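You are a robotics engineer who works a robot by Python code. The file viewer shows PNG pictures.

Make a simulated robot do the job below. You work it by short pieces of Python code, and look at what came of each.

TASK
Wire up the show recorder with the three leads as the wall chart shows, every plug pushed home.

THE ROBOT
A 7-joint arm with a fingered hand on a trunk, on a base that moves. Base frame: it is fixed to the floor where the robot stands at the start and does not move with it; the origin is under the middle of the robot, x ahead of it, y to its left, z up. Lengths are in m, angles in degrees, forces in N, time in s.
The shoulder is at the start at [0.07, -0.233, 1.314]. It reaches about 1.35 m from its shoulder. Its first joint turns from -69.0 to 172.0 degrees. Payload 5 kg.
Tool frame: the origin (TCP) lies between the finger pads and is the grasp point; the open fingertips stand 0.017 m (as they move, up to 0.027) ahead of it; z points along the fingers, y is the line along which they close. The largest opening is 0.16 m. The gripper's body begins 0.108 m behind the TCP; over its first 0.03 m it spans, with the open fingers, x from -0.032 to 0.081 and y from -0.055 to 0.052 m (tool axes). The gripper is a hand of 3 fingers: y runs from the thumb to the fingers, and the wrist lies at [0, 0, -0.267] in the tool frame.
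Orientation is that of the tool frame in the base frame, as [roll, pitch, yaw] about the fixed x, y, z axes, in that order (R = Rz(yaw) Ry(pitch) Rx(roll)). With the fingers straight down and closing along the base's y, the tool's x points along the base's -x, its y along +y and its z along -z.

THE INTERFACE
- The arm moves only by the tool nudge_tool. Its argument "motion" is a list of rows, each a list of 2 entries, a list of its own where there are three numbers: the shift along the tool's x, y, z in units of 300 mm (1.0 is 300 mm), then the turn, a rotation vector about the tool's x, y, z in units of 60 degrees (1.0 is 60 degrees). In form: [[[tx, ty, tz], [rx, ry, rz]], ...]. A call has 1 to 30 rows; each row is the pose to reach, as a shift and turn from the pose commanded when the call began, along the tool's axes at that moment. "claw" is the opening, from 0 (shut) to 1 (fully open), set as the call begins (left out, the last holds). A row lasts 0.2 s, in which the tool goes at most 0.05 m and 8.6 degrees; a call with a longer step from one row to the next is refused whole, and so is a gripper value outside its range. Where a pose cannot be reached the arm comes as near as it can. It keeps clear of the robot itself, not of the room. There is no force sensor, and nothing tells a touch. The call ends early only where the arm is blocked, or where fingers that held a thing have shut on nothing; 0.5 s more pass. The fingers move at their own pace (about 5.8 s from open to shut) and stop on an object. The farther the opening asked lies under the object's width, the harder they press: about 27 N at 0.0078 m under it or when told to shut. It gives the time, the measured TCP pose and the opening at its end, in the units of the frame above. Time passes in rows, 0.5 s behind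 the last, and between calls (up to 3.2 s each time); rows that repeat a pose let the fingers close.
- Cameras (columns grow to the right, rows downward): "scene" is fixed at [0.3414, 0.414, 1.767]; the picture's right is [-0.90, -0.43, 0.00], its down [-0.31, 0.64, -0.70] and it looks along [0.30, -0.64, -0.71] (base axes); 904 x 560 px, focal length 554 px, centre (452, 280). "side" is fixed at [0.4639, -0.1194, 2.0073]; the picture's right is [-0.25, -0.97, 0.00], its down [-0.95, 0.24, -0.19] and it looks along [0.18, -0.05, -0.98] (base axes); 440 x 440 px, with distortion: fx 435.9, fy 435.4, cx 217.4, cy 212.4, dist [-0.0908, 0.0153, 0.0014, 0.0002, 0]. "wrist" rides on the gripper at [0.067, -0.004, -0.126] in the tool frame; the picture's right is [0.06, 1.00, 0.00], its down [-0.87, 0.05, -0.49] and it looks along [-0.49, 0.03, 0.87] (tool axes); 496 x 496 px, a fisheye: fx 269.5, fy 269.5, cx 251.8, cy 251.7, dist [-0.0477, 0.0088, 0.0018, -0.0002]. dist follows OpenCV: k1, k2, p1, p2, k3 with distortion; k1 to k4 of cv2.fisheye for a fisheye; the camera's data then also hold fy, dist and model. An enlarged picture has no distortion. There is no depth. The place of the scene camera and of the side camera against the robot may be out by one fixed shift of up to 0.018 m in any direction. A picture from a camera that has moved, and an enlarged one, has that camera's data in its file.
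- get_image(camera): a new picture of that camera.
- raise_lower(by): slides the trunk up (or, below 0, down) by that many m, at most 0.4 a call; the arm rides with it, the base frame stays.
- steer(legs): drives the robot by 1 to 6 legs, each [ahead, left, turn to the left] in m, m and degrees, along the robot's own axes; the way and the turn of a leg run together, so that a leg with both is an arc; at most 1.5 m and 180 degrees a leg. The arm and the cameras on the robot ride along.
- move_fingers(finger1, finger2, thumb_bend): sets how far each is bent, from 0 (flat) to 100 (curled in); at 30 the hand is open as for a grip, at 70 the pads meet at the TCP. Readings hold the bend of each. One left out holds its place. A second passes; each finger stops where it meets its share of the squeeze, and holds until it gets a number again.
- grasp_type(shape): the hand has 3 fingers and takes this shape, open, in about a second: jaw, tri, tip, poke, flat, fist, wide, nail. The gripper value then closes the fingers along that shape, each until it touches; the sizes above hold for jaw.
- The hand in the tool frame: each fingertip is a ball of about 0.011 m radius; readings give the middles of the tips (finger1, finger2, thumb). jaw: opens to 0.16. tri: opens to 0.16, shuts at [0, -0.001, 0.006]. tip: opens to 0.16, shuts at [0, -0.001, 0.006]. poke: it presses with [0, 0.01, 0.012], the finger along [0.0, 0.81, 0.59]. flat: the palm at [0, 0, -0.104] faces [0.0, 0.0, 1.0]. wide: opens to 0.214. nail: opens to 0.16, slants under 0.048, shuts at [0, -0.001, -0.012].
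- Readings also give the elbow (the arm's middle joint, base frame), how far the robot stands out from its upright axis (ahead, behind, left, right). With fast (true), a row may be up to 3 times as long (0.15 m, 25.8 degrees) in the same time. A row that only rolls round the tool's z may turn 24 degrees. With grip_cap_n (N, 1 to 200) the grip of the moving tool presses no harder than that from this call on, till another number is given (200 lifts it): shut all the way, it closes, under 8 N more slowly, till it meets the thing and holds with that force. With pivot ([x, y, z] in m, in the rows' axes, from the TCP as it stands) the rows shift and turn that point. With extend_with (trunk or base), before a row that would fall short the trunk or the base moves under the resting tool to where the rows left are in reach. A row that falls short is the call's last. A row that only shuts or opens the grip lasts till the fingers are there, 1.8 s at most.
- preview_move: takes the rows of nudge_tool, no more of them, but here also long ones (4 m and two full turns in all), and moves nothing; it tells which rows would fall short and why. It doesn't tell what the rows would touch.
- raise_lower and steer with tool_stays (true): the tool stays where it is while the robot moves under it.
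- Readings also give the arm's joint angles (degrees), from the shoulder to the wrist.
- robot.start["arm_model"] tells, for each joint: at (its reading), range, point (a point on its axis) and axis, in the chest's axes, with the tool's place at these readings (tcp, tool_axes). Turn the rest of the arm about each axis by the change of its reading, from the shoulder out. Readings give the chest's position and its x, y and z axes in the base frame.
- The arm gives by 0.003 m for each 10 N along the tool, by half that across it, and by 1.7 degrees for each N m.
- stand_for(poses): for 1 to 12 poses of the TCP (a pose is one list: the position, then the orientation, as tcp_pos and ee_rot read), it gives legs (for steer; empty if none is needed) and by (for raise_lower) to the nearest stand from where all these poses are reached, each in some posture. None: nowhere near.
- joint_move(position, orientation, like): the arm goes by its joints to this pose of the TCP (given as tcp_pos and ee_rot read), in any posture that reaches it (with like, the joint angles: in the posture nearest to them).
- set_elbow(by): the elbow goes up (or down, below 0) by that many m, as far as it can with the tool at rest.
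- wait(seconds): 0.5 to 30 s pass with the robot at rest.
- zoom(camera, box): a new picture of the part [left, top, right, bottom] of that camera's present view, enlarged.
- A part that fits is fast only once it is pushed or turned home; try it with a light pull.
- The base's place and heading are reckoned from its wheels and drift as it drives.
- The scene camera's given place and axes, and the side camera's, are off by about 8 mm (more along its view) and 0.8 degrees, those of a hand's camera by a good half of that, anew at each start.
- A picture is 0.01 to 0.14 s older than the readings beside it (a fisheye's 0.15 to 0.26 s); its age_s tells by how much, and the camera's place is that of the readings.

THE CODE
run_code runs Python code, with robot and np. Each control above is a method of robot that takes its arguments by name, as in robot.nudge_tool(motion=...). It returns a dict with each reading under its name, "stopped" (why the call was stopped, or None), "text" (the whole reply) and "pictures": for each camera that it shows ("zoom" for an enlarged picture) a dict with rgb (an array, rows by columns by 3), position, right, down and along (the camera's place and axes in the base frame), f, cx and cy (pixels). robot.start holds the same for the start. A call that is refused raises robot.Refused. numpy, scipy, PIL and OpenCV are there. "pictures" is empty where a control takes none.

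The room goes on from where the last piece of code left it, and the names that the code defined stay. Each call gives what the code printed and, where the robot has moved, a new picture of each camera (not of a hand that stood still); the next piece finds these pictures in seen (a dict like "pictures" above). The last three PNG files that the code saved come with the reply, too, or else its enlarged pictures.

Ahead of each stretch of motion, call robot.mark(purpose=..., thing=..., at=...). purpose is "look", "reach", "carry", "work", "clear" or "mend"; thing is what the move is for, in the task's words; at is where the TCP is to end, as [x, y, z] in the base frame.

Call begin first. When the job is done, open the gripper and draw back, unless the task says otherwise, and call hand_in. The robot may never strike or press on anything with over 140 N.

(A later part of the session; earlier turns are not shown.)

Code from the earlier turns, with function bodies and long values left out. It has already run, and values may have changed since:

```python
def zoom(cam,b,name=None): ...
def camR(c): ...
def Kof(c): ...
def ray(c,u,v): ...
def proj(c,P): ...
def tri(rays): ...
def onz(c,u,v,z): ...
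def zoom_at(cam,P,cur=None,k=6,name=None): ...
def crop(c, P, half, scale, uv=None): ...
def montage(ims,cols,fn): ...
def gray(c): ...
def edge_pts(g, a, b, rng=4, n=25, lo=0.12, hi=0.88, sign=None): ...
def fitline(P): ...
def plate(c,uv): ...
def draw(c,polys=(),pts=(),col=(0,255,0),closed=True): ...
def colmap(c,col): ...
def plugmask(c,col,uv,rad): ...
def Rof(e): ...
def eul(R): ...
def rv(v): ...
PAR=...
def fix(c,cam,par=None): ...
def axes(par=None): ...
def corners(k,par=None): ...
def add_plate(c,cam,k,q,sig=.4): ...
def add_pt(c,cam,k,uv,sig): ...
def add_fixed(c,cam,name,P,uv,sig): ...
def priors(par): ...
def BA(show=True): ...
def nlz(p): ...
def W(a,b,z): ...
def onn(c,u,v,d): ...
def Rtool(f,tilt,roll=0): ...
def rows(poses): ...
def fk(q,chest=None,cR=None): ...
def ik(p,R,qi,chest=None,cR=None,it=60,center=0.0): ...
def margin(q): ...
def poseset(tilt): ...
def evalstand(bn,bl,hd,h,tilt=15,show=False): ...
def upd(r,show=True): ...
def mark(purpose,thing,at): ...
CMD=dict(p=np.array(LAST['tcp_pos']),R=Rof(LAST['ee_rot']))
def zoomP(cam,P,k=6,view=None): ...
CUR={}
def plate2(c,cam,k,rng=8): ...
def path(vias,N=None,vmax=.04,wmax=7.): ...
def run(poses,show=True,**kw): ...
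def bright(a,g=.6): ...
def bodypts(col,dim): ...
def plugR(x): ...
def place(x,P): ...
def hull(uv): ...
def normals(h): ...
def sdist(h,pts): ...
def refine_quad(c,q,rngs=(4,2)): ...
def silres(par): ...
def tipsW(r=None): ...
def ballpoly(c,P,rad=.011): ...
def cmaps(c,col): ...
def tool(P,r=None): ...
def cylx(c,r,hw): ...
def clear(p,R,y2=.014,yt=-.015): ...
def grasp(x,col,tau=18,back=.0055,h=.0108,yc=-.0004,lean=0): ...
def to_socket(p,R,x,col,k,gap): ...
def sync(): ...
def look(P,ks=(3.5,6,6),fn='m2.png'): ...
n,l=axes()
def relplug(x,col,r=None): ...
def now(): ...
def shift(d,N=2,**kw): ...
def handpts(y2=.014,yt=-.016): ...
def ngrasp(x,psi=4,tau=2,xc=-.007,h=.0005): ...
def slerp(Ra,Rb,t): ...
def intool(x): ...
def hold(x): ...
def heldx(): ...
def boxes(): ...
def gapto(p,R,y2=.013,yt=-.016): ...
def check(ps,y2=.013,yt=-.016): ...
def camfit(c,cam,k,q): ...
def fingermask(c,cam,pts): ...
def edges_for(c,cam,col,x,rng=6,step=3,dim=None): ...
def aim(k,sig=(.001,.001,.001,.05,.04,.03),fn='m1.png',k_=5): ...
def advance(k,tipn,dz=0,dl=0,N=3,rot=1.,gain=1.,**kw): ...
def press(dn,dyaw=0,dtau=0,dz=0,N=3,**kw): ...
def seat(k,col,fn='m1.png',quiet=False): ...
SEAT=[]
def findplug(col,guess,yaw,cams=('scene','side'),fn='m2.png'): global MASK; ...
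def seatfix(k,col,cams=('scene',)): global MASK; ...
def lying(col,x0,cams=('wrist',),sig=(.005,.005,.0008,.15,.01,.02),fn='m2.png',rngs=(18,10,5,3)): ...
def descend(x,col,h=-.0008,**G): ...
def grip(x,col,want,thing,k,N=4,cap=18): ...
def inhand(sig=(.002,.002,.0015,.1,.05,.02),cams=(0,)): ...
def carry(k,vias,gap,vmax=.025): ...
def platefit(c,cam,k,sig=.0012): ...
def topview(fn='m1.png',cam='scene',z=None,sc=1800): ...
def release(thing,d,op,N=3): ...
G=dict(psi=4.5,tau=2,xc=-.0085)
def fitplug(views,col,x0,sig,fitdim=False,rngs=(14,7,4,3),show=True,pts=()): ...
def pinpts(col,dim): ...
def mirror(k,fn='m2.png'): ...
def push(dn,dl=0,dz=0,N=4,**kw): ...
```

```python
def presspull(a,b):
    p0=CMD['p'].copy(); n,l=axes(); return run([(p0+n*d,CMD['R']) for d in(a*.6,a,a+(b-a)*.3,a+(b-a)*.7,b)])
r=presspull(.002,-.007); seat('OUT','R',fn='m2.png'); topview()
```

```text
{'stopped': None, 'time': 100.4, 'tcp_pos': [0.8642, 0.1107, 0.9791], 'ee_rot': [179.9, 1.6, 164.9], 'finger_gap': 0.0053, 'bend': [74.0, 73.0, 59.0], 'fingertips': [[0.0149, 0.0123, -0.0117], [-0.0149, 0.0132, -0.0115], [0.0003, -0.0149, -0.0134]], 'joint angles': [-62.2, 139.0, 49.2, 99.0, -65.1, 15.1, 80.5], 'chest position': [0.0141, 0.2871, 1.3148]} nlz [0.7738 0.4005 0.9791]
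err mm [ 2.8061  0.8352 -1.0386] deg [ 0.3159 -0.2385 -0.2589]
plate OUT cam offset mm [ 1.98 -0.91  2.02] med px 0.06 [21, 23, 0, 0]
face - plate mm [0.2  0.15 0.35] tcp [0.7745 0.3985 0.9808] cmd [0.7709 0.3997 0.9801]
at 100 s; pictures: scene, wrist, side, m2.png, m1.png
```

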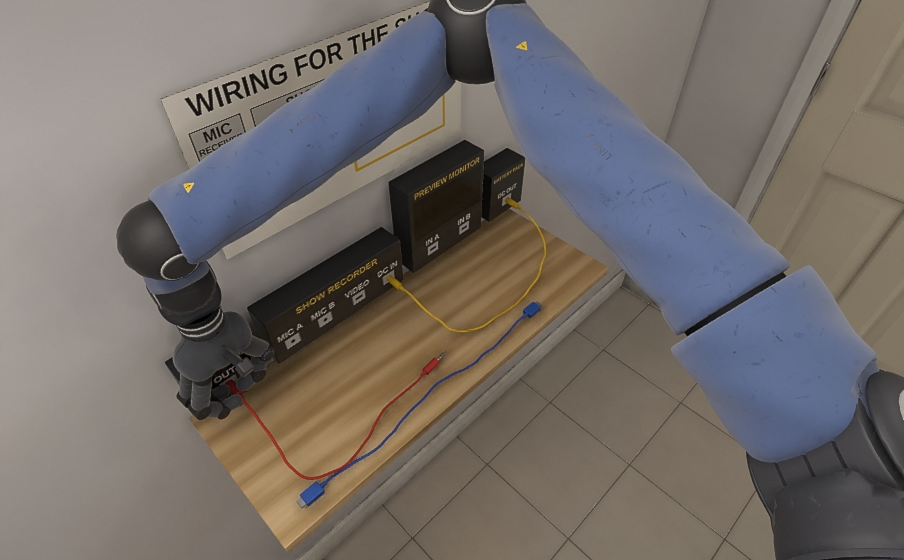

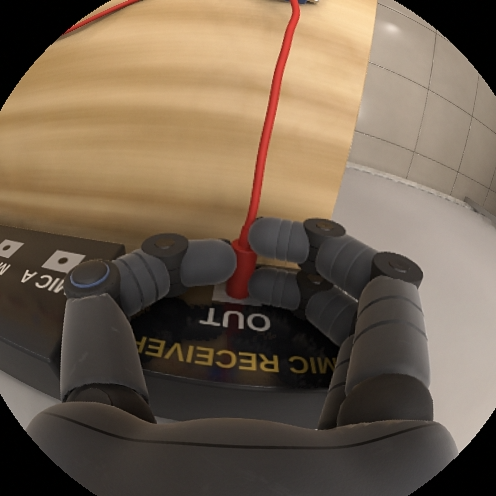

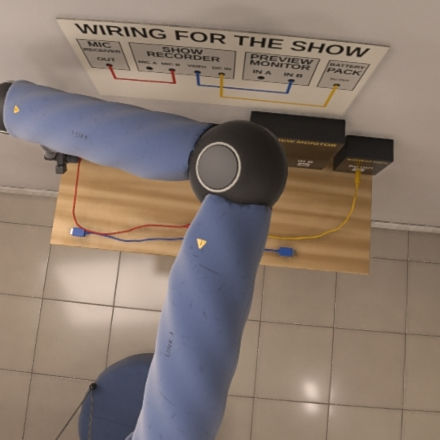

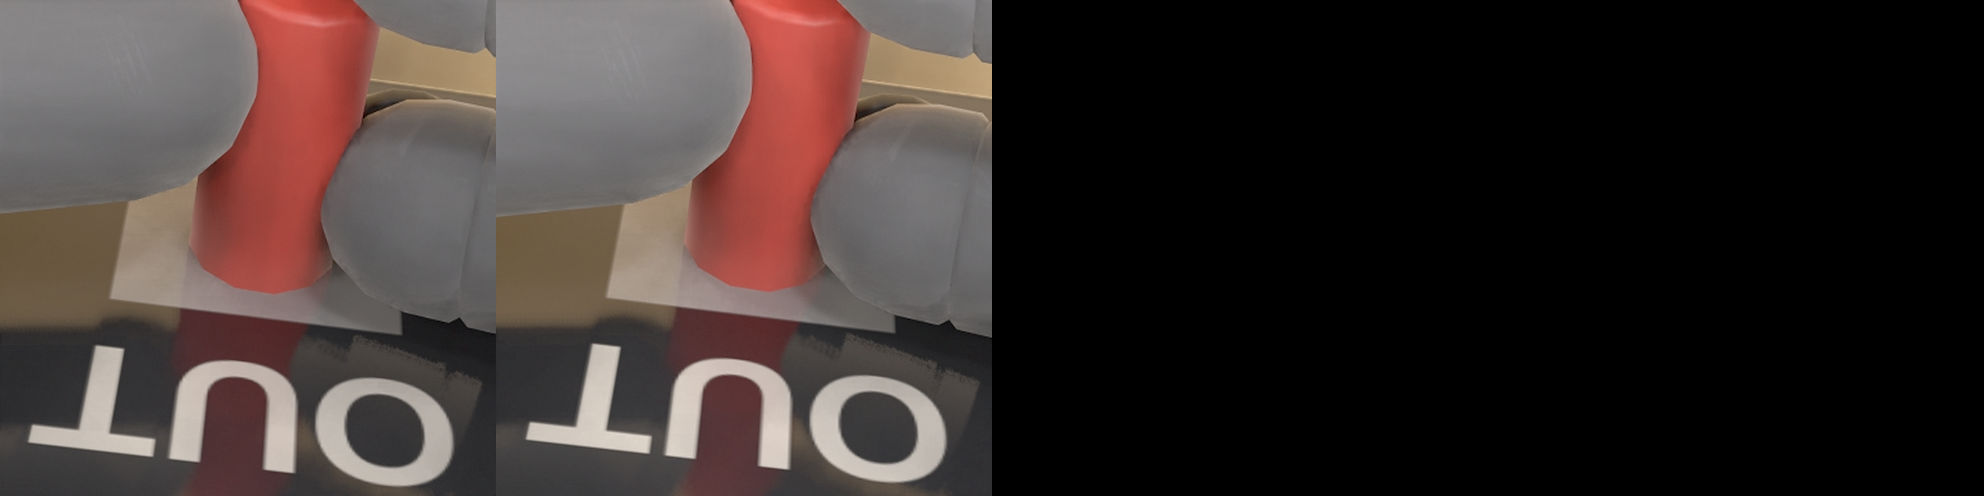

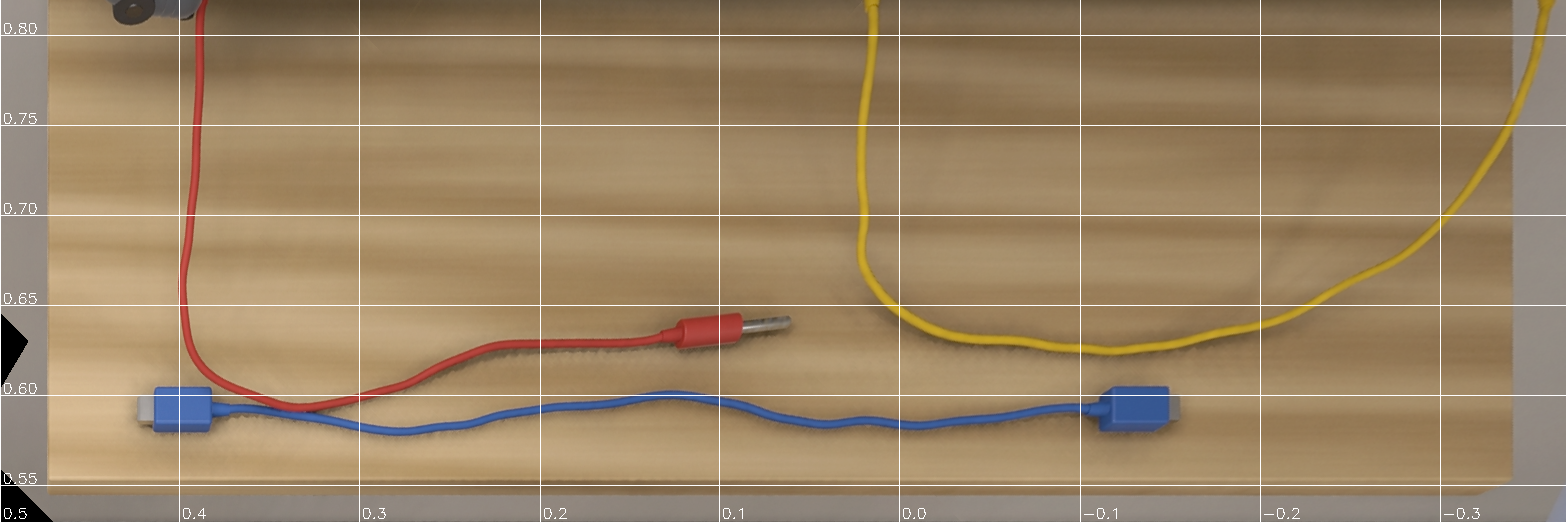

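```python
MASK=False; CUR.clear(); x0=np.r_[W(.634,.109,.908),PAR['yaw'][0]-np.radians(84),0,0]
XP,dim,im,E=fitplug([(zoomP('scene',x0[:3]),'scene')],'R',x0,[.01,.01,.0003,.2,.005,.02],rngs=(20,12,6,3)); MASK=True
r=release('red lead plug in OUT',(.001,0,0),.025)
p,R=ngrasp(XP,**G); sync(); a=nlz(CMD['p']); R0=CMD['R']
ps=path([(W(a[0]-.012,a[1],a[2]+.028),R0),(W(.70,.27,1.02),slerp(R0,R,.45)),(p+[0,0,.022],R)],vmax=.035); check(ps,.023,-.025)
mark('reach','red lead second plug',p); r=run(ps)
im=seatfix('OUT','R',('scene','side')); montage(im,2,'m1.png'); XP=lying('R',XP,sig=(.005,.005,.0012,.15,.003,.02))
```

```text
R nlz [0.6342 0.109  0.908 ] yaw pitch roll [-83.4   0.    0. ] sd [0.08 0.16 0.21] [0.3 0.2 0.8] w 14.8 med px [0.06] [93]
{'stopped': None, 'time': 101.6, 'tcp_pos': [0.8611, 0.1121, 0.9771], 'ee_rot': [180.0, 1.5, 165.2], 'finger_gap': 0.0251, 'bend': [69.0, 69.0, 54.0], 'fingertips': [[0.0153, 0.0227, -0.0109], [-0.0157, 0.0231, -0.012], [0.0, -0.0248, -0.0127]], 'joint angles': [-62.2, 139.0, 49.2, 99.1, -65.1, 15.1, 80.5], 'chest position': [0.0134, 0.2864, 1.3133]} nlz [0.7704 0.4008 0.9771]
err mm [-1.5861  1.0865 -3.0386] deg [ 0.2454 -0.1154  0.0382]
23 rows; min gap (8.2, 'thm', 0) every row is in reach
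{'stopped': None, 'time': 106.8, 'tcp_pos': [0.6361, -0.1084, 0.925], 'ee_rot': [-180.0, 2.1, 81.0], 'finger_gap': 0.0253, 'bend': [69.0, 69.0, 55.0], 'fingertips': [[0.0153, 0.0227, -0.0109], [-0.0157, 0.0231, -0.012], [-0.0001, -0.024, -0.0128]], 'joint angles': [-43.7, 110.2, 29.2, 125.0, -70.5, 1.6, 157.8], 'chest position': [0.0112, 0.2854, 1.3142]} nlz [0.6347 0.1164 0.925 ]
err mm [ 1.6215 -0.7895  1.6665] deg [-0.0988  0.0156 -0.0485]
OUT face - socket mm [-0.18  0.24 -0.19] yaw pitch roll [-0.4  0.2  0.3]
R nlz [0.6325 0.1115 0.9085] yaw pitch roll [-83.5   0.    0.1] sd [0.05 0.24 0.4 ] [0.1 0.1 0.8] w 14.61 med px [0.09] [145]
plug centre in tool mm [-5.2 -2.  17.5] psi 4.6 tau 1.9 roll -0.1
at 107 s; pictures: scene, wrist, side, m1.png, m2.png
```

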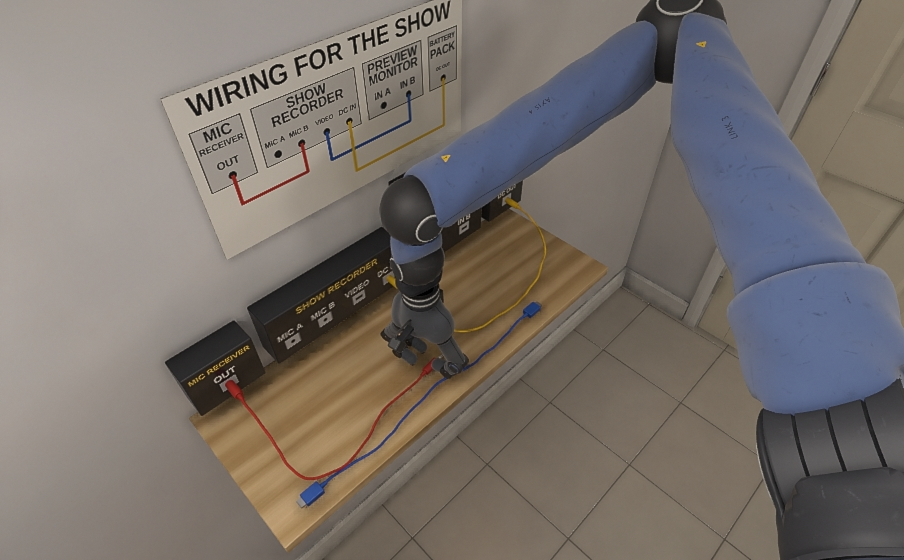

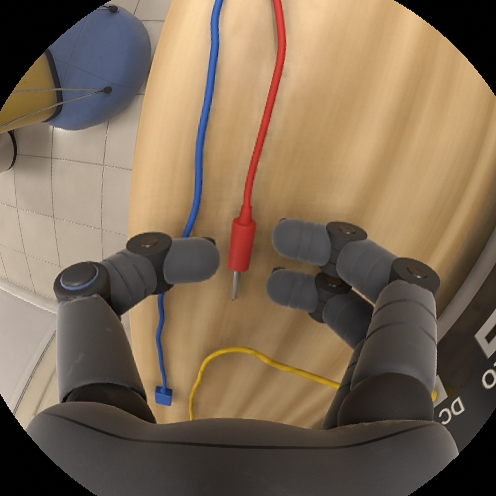

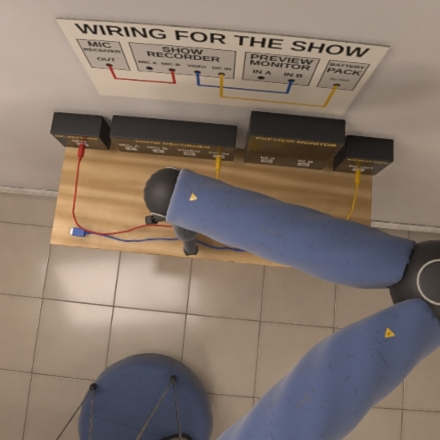

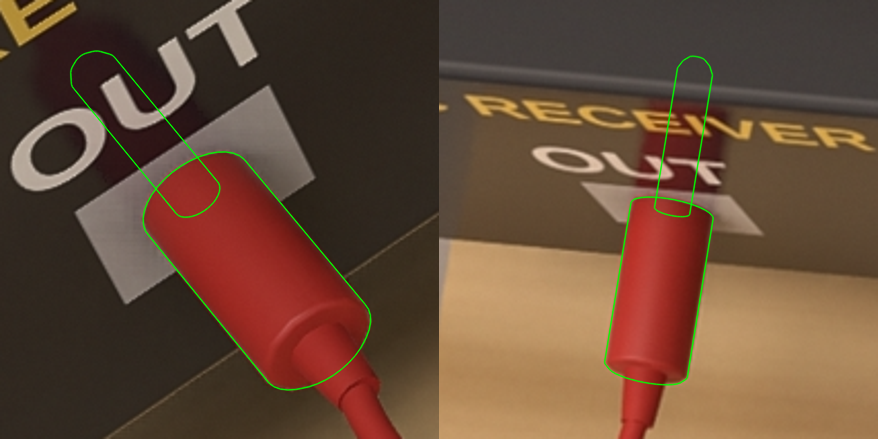

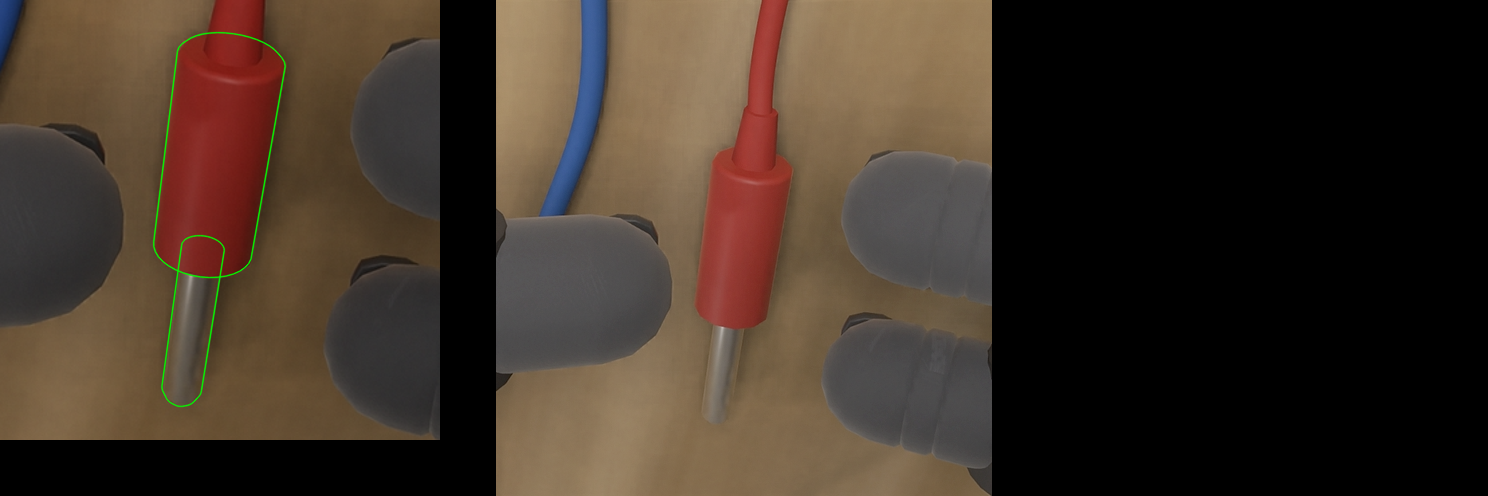

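```python
def ngrasp(x,psi=4,tau=2,xc=-.007,h=.0005,yc=-.0005):
    psi=np.radians(psi); f=np.array([np.cos(x[3]+psi),np.sin(x[3]+psi),0]); R=Rtool(f,tau)
    p=x[:3]-R@np.array([xc,yc,-.006]); p[2]=PAR['zt'][0]+h
    return p,R
p,R=descend(XP,'R',h=-.0003,yc=-.003,**G); XP=lying('R',XP,sig=(.005,.005,.0015,.15,.003,.02))
```

```text
{'stopped': None, 'time': 108.2, 'tcp_pos': [0.6373, -0.1053, 0.8998], 'ee_rot': [-179.8, 2.1, 81.0], 'finger_gap': 0.0254, 'bend': [69.0, 69.0, 55.0], 'fingertips': [[0.0155, 0.0231, -0.0115], [-0.0157, 0.0231, -0.012], [-0.0001, -0.024, -0.0128]], 'joint angles': [-47.2, 110.8, 29.5, 124.3, -68.2, -0.2, 157.8], 'chest position': [0.0112, 0.2857, 1.3142]} nlz [0.6347 0.1198 0.8998]
err mm [ 0.8589 -0.472  -1.0123] deg [-0.0674  0.2131  0.0257]
R nlz [0.6319 0.1113 0.9076] yaw pitch roll [-83.4  -0.    0. ] sd [0.05 0.26 0.36] [0.1 0.1 0.8] w 14.57 med px [0.1] [159]
plug centre in tool mm [-8.7 -2.  -7. ] psi 4.5 tau 2.0 roll -0.1
at 108 s; pictures: scene, wrist, side, m2.png
```

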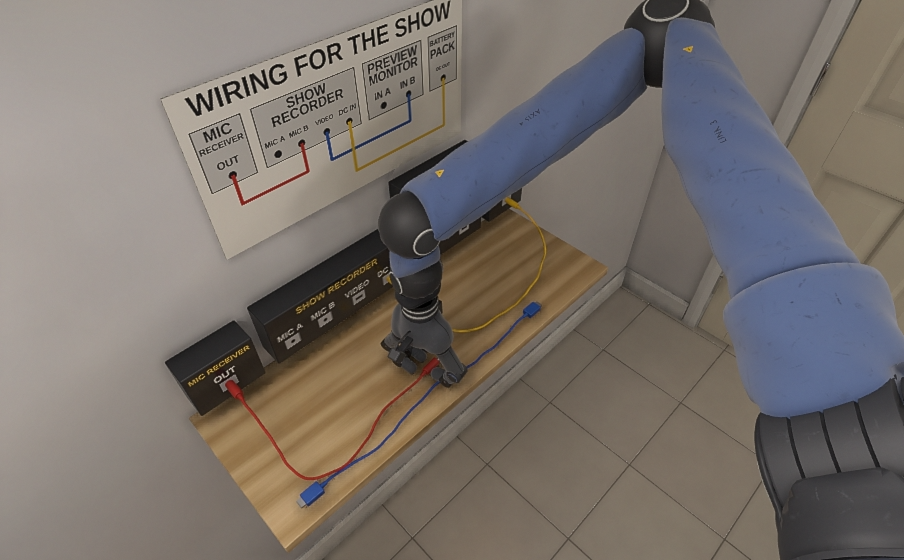

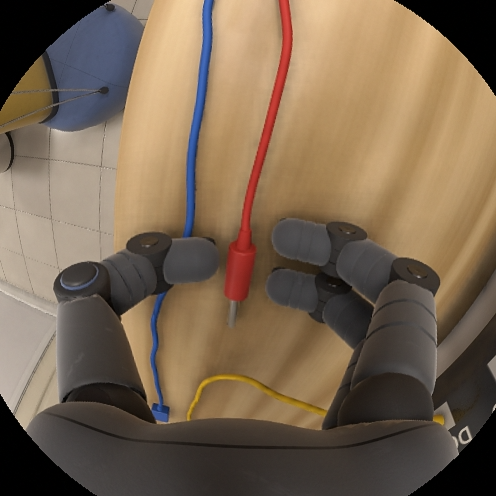

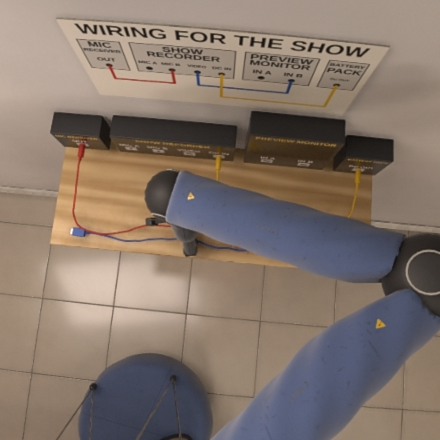

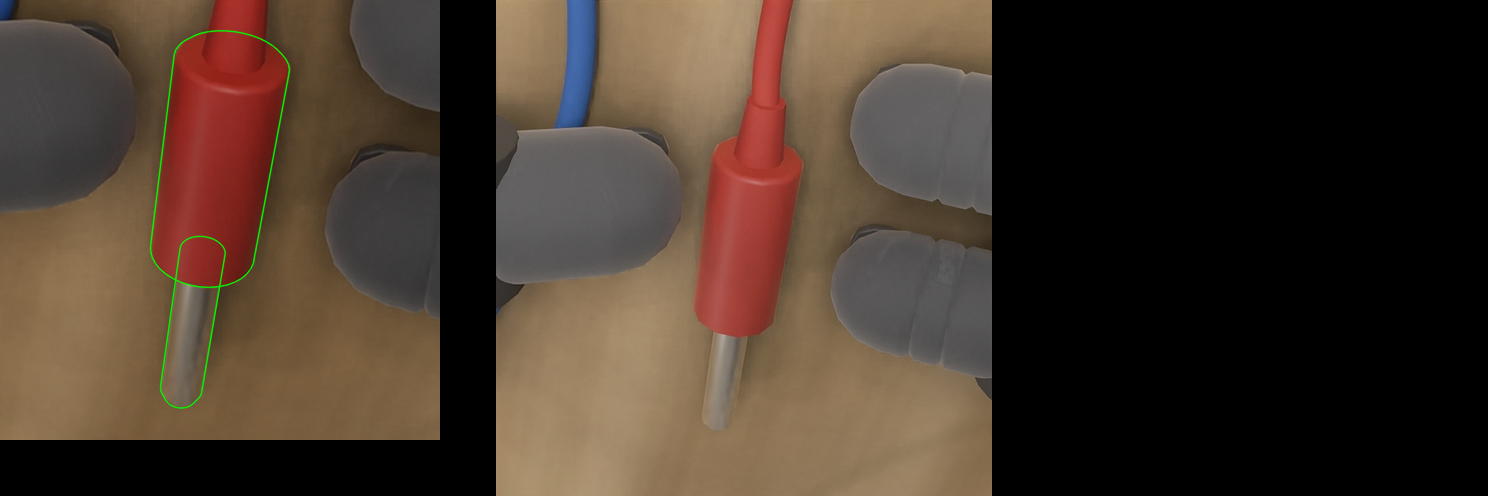

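```python
x=grip(XP,'R',(-.0088,-.0015,-.0078),'red lead second plug','MICB')
```

```text
shift mm [-0.4801 -0.0232 -0.7644]
{'stopped': None, 'time': 110.1, 'tcp_pos': [0.6353, -0.1049, 0.9006], 'ee_rot': [-179.9, 2.1, 81.0], 'finger_gap': 0.0069, 'bend': [74.0, 73.0, 58.0], 'fingertips': [[0.0149, 0.0121, -0.0125], [-0.0142, 0.0128, -0.0116], [-0.0006, -0.0171, -0.0139]], 'joint angles': [-47.3, 110.8, 29.5, 124.4, -68.1, -0.3, 157.8], 'chest position': [0.0111, 0.2857, 1.3142]} nlz [0.6327 0.1195 0.9006]
err mm [-0.6769 -0.7593  0.5522] deg [-0.0831  0.1144  0.0293]
{'stopped': None, 'time': 111.3, 'tcp_pos': [0.6364, -0.105, 0.9205], 'ee_rot': [179.9, 2.1, 81.0], 'finger_gap': 0.0049, 'bend': [74.0, 73.0, 59.0], 'fingertips': [[0.0149, 0.0114, -0.0124], [-0.0145, 0.0132, -0.0109], [-0.0004, -0.0162, -0.0134]], 'joint angles': [-44.7, 110.4, 29.6, 125.1, -70.1, 1.2, 158.1], 'chest position': [0.011, 0.2856, 1.3142]} nlz [0.6338 0.1197 0.9205]
err mm [ 0.3906 -0.4758 -1.5478] deg [-0.1144 -0.083   0.0364]
R nlz [0.632  0.1105 0.9278] yaw pitch roll [-83.6   1.3   0.2] sd [0.08 0.48 0.69] [0.3 1.1 0.8] w 14.57 med px [0.22] [71]
plug centre in tool mm [-9.9 -0.9 -6. ] psi 4.7 tau 0.6 roll -0.0
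at 111 s; pictures: scene, wrist, side, m1.png, m2.png
```

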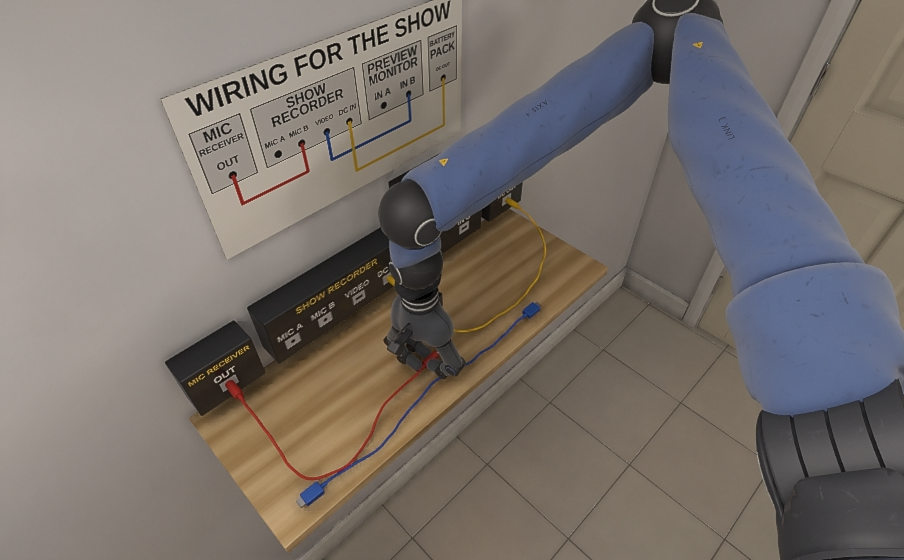

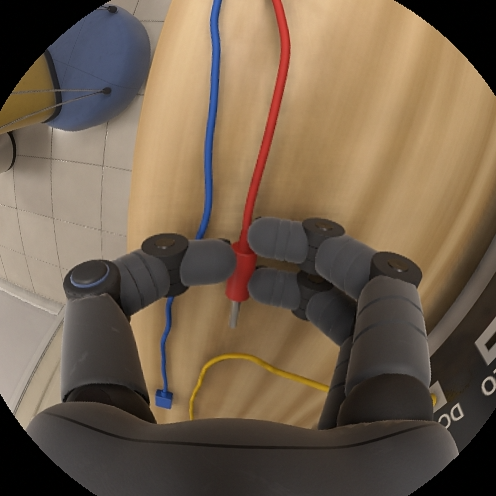

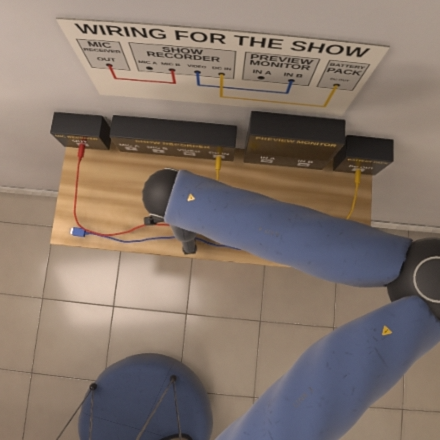

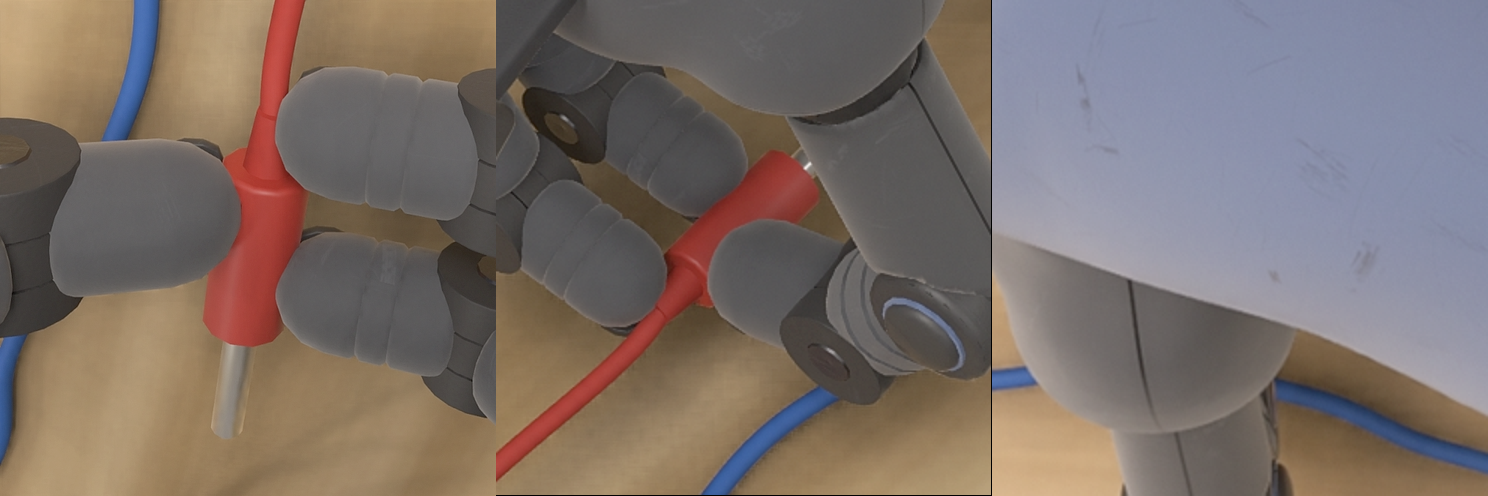

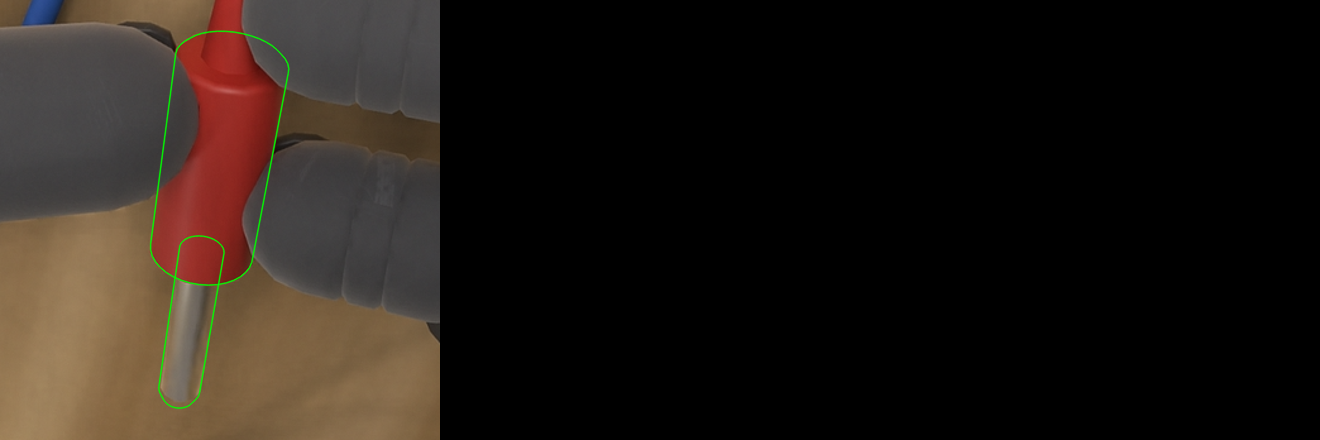

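```python
ps=carry('MICB',[(.695,.165,.985,.55)],.041,vmax=.02); r=run(ps); xw=aim('MICB',k_=4); mirror('MICB')
```

```text
gap when home (1.8, 'f2d')
17 rows; min gap (36.1, 'f2m', 9) every row is in reach
{'stopped': None, 'time': 115.3, 'tcp_pos': [0.762, -0.056, 0.9778], 'ee_rot': [-179.9, 0.5, 164.4], 'finger_gap': 0.0049, 'bend': [74.0, 73.0, 59.0], 'fingertips': [[0.0149, 0.0114, -0.0124], [-0.0145, 0.0132, -0.0109], [-0.0004, -0.0162, -0.0134]], 'joint angles': [-46.3, 124.6, 31.1, 111.9, -62.5, 13.1, 74.2], 'chest position': [0.0135, 0.2849, 1.3138]} nlz [0.735  0.2089 0.9778]
err mm [ 2.4116 -0.3543 -1.6004] deg [-0.1632  0.2059 -0.2264]
R nlz [0.7457 0.2081 0.9864] yaw pitch roll [ 0.1 -0.4 -0.1] sd [0.32 0.09 0.5 ] [0.3 1.  1.2] w 14.61 med px [0.25] [80]
plug centre in tool mm [-10.   -1.3  -6.2] psi 4.5 tau 0.9 roll -0.1
plate MICB cam offset mm [ 0.12 -0.94  0.2 ] med px 0.05 [40, 40, 25, 40]
tip - socket (n,l,z) mm [-7.56 -1.8   0.81] face [-37.55  -1.87   1.  ]
at 115 s; pictures: scene, wrist, side, m1.png, m2.png
```

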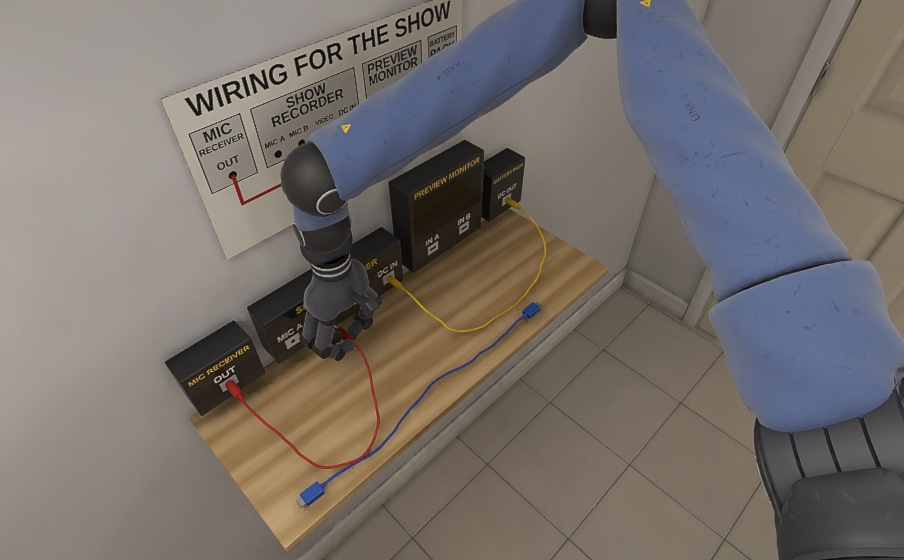

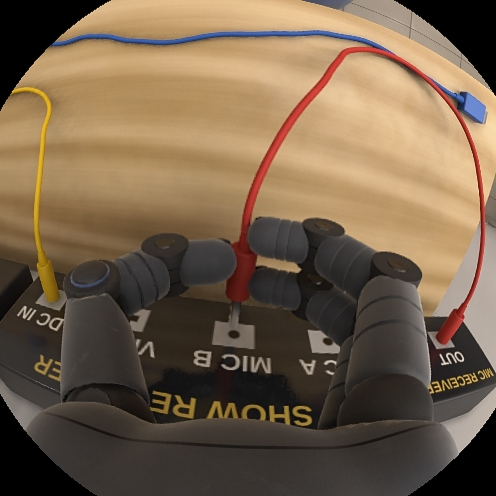

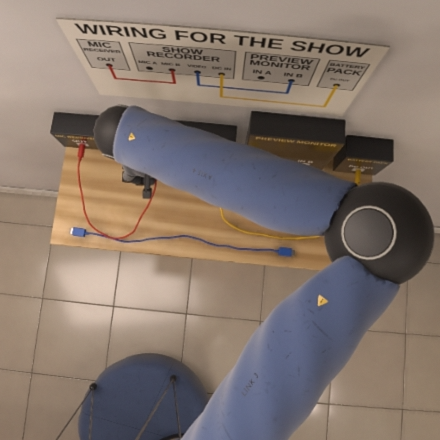

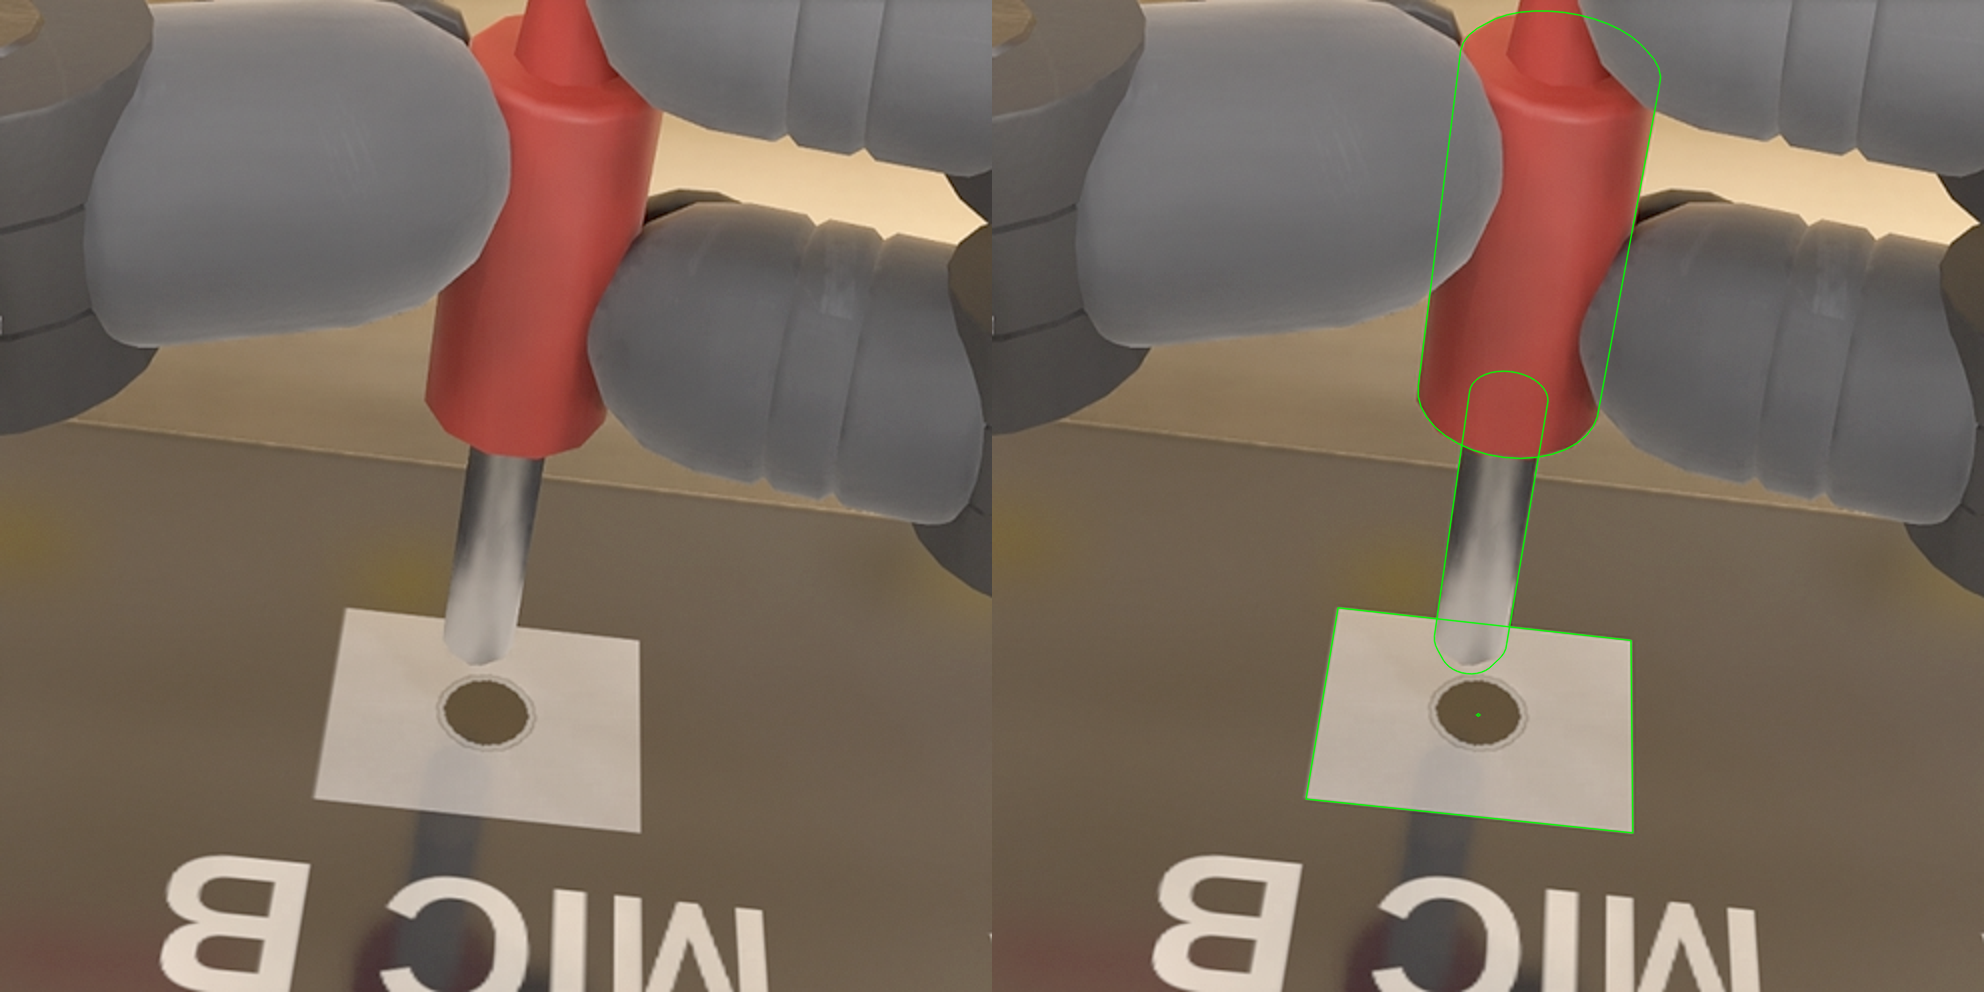

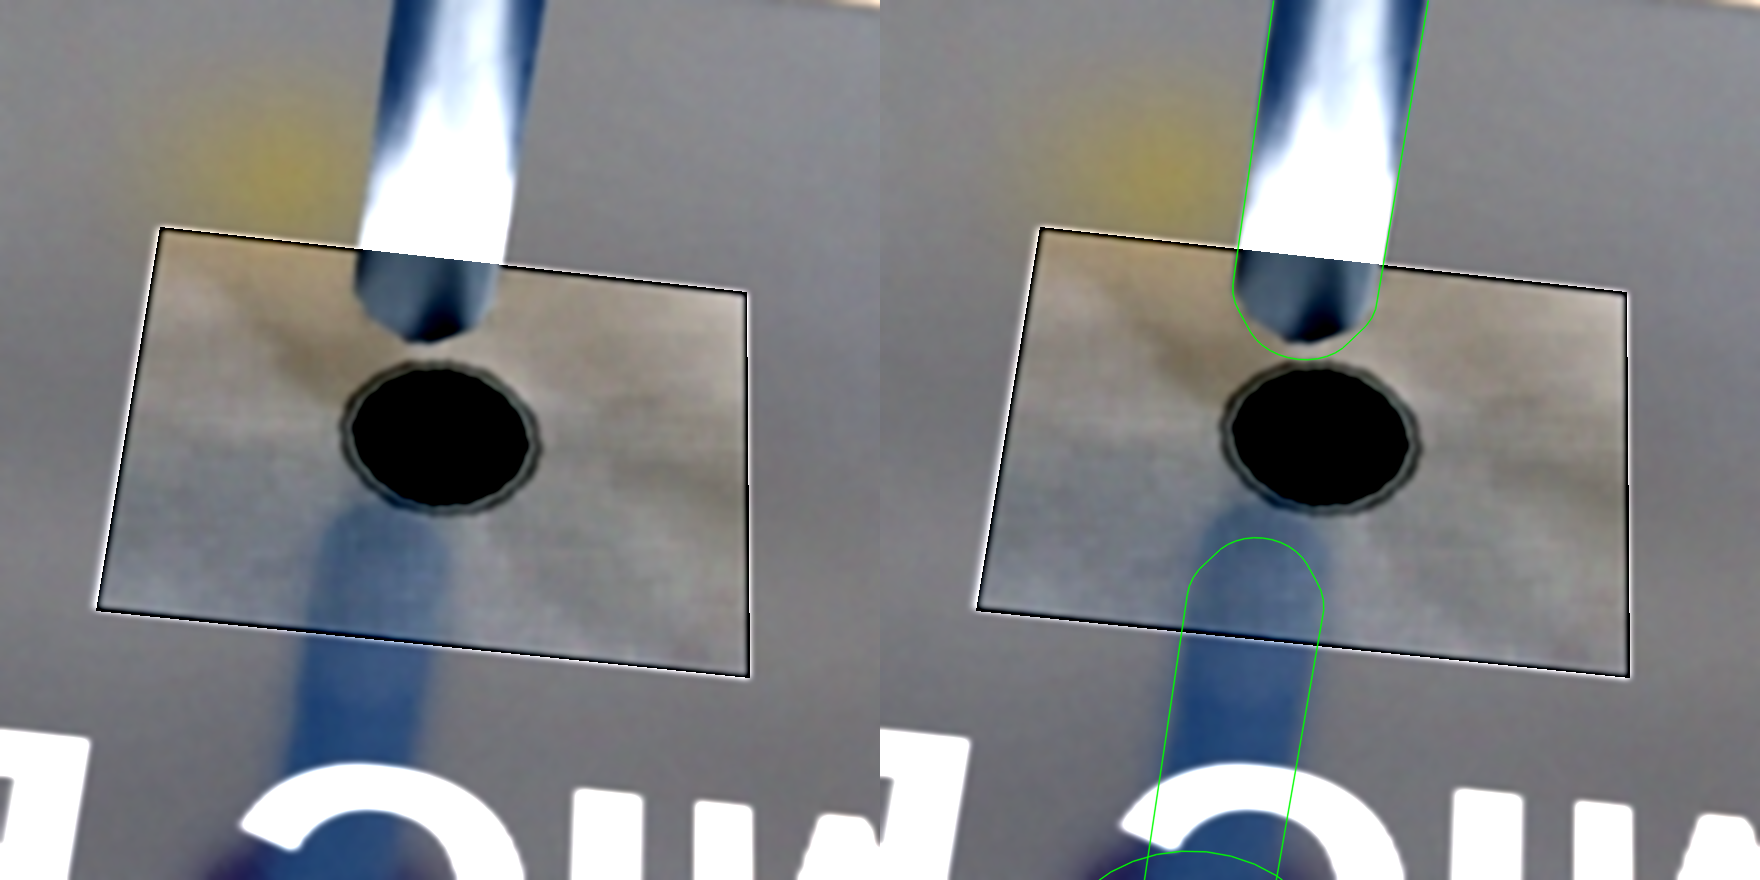

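```python
mark('work','red lead plug into MIC B',PAR['MICB']-.025*n)
r=advance('MICB',-.003,dz=.0015,N=3,rot=0); xw=aim('MICB',k_=4)
```

```text
{'stopped': None, 'time': 116.3, 'tcp_pos': [0.7656, -0.0564, 0.9799], 'ee_rot': [-179.9, 0.5, 164.3], 'finger_gap': 0.0049, 'bend': [74.0, 73.0, 59.0], 'fingertips': [[0.0149, 0.0114, -0.0124], [-0.0145, 0.0132, -0.0109], [-0.0004, -0.0162, -0.0134]], 'joint angles': [-46.4, 124.8, 31.1, 111.3, -62.4, 13.4, 74.0], 'chest position': [0.0135, 0.2849, 1.3138]} nlz [0.7385 0.2097 0.9799]
err mm [ 1.3751 -1.2926 -0.1929] deg [-0.163   0.206  -0.3264]
R nlz [0.749  0.2087 0.9868] yaw pitch roll [ 0.  -0.6 -0.2] sd [0.31 0.09 0.49] [0.3 0.9 1.2] w 14.63 med px [0.24] [78]
plug centre in tool mm [-9.8 -1.  -6.1] psi 4.4 tau 1.1 roll -0.1
plate MICB cam offset mm [ 0.81 -0.66  0.85] med px 0.03 [40, 40, 23, 40]
tip - socket (n,l,z) mm [-3.58 -1.    1.64] face [-33.58  -1.     1.95]
at 117 s; pictures: scene, wrist, side, m1.png
```

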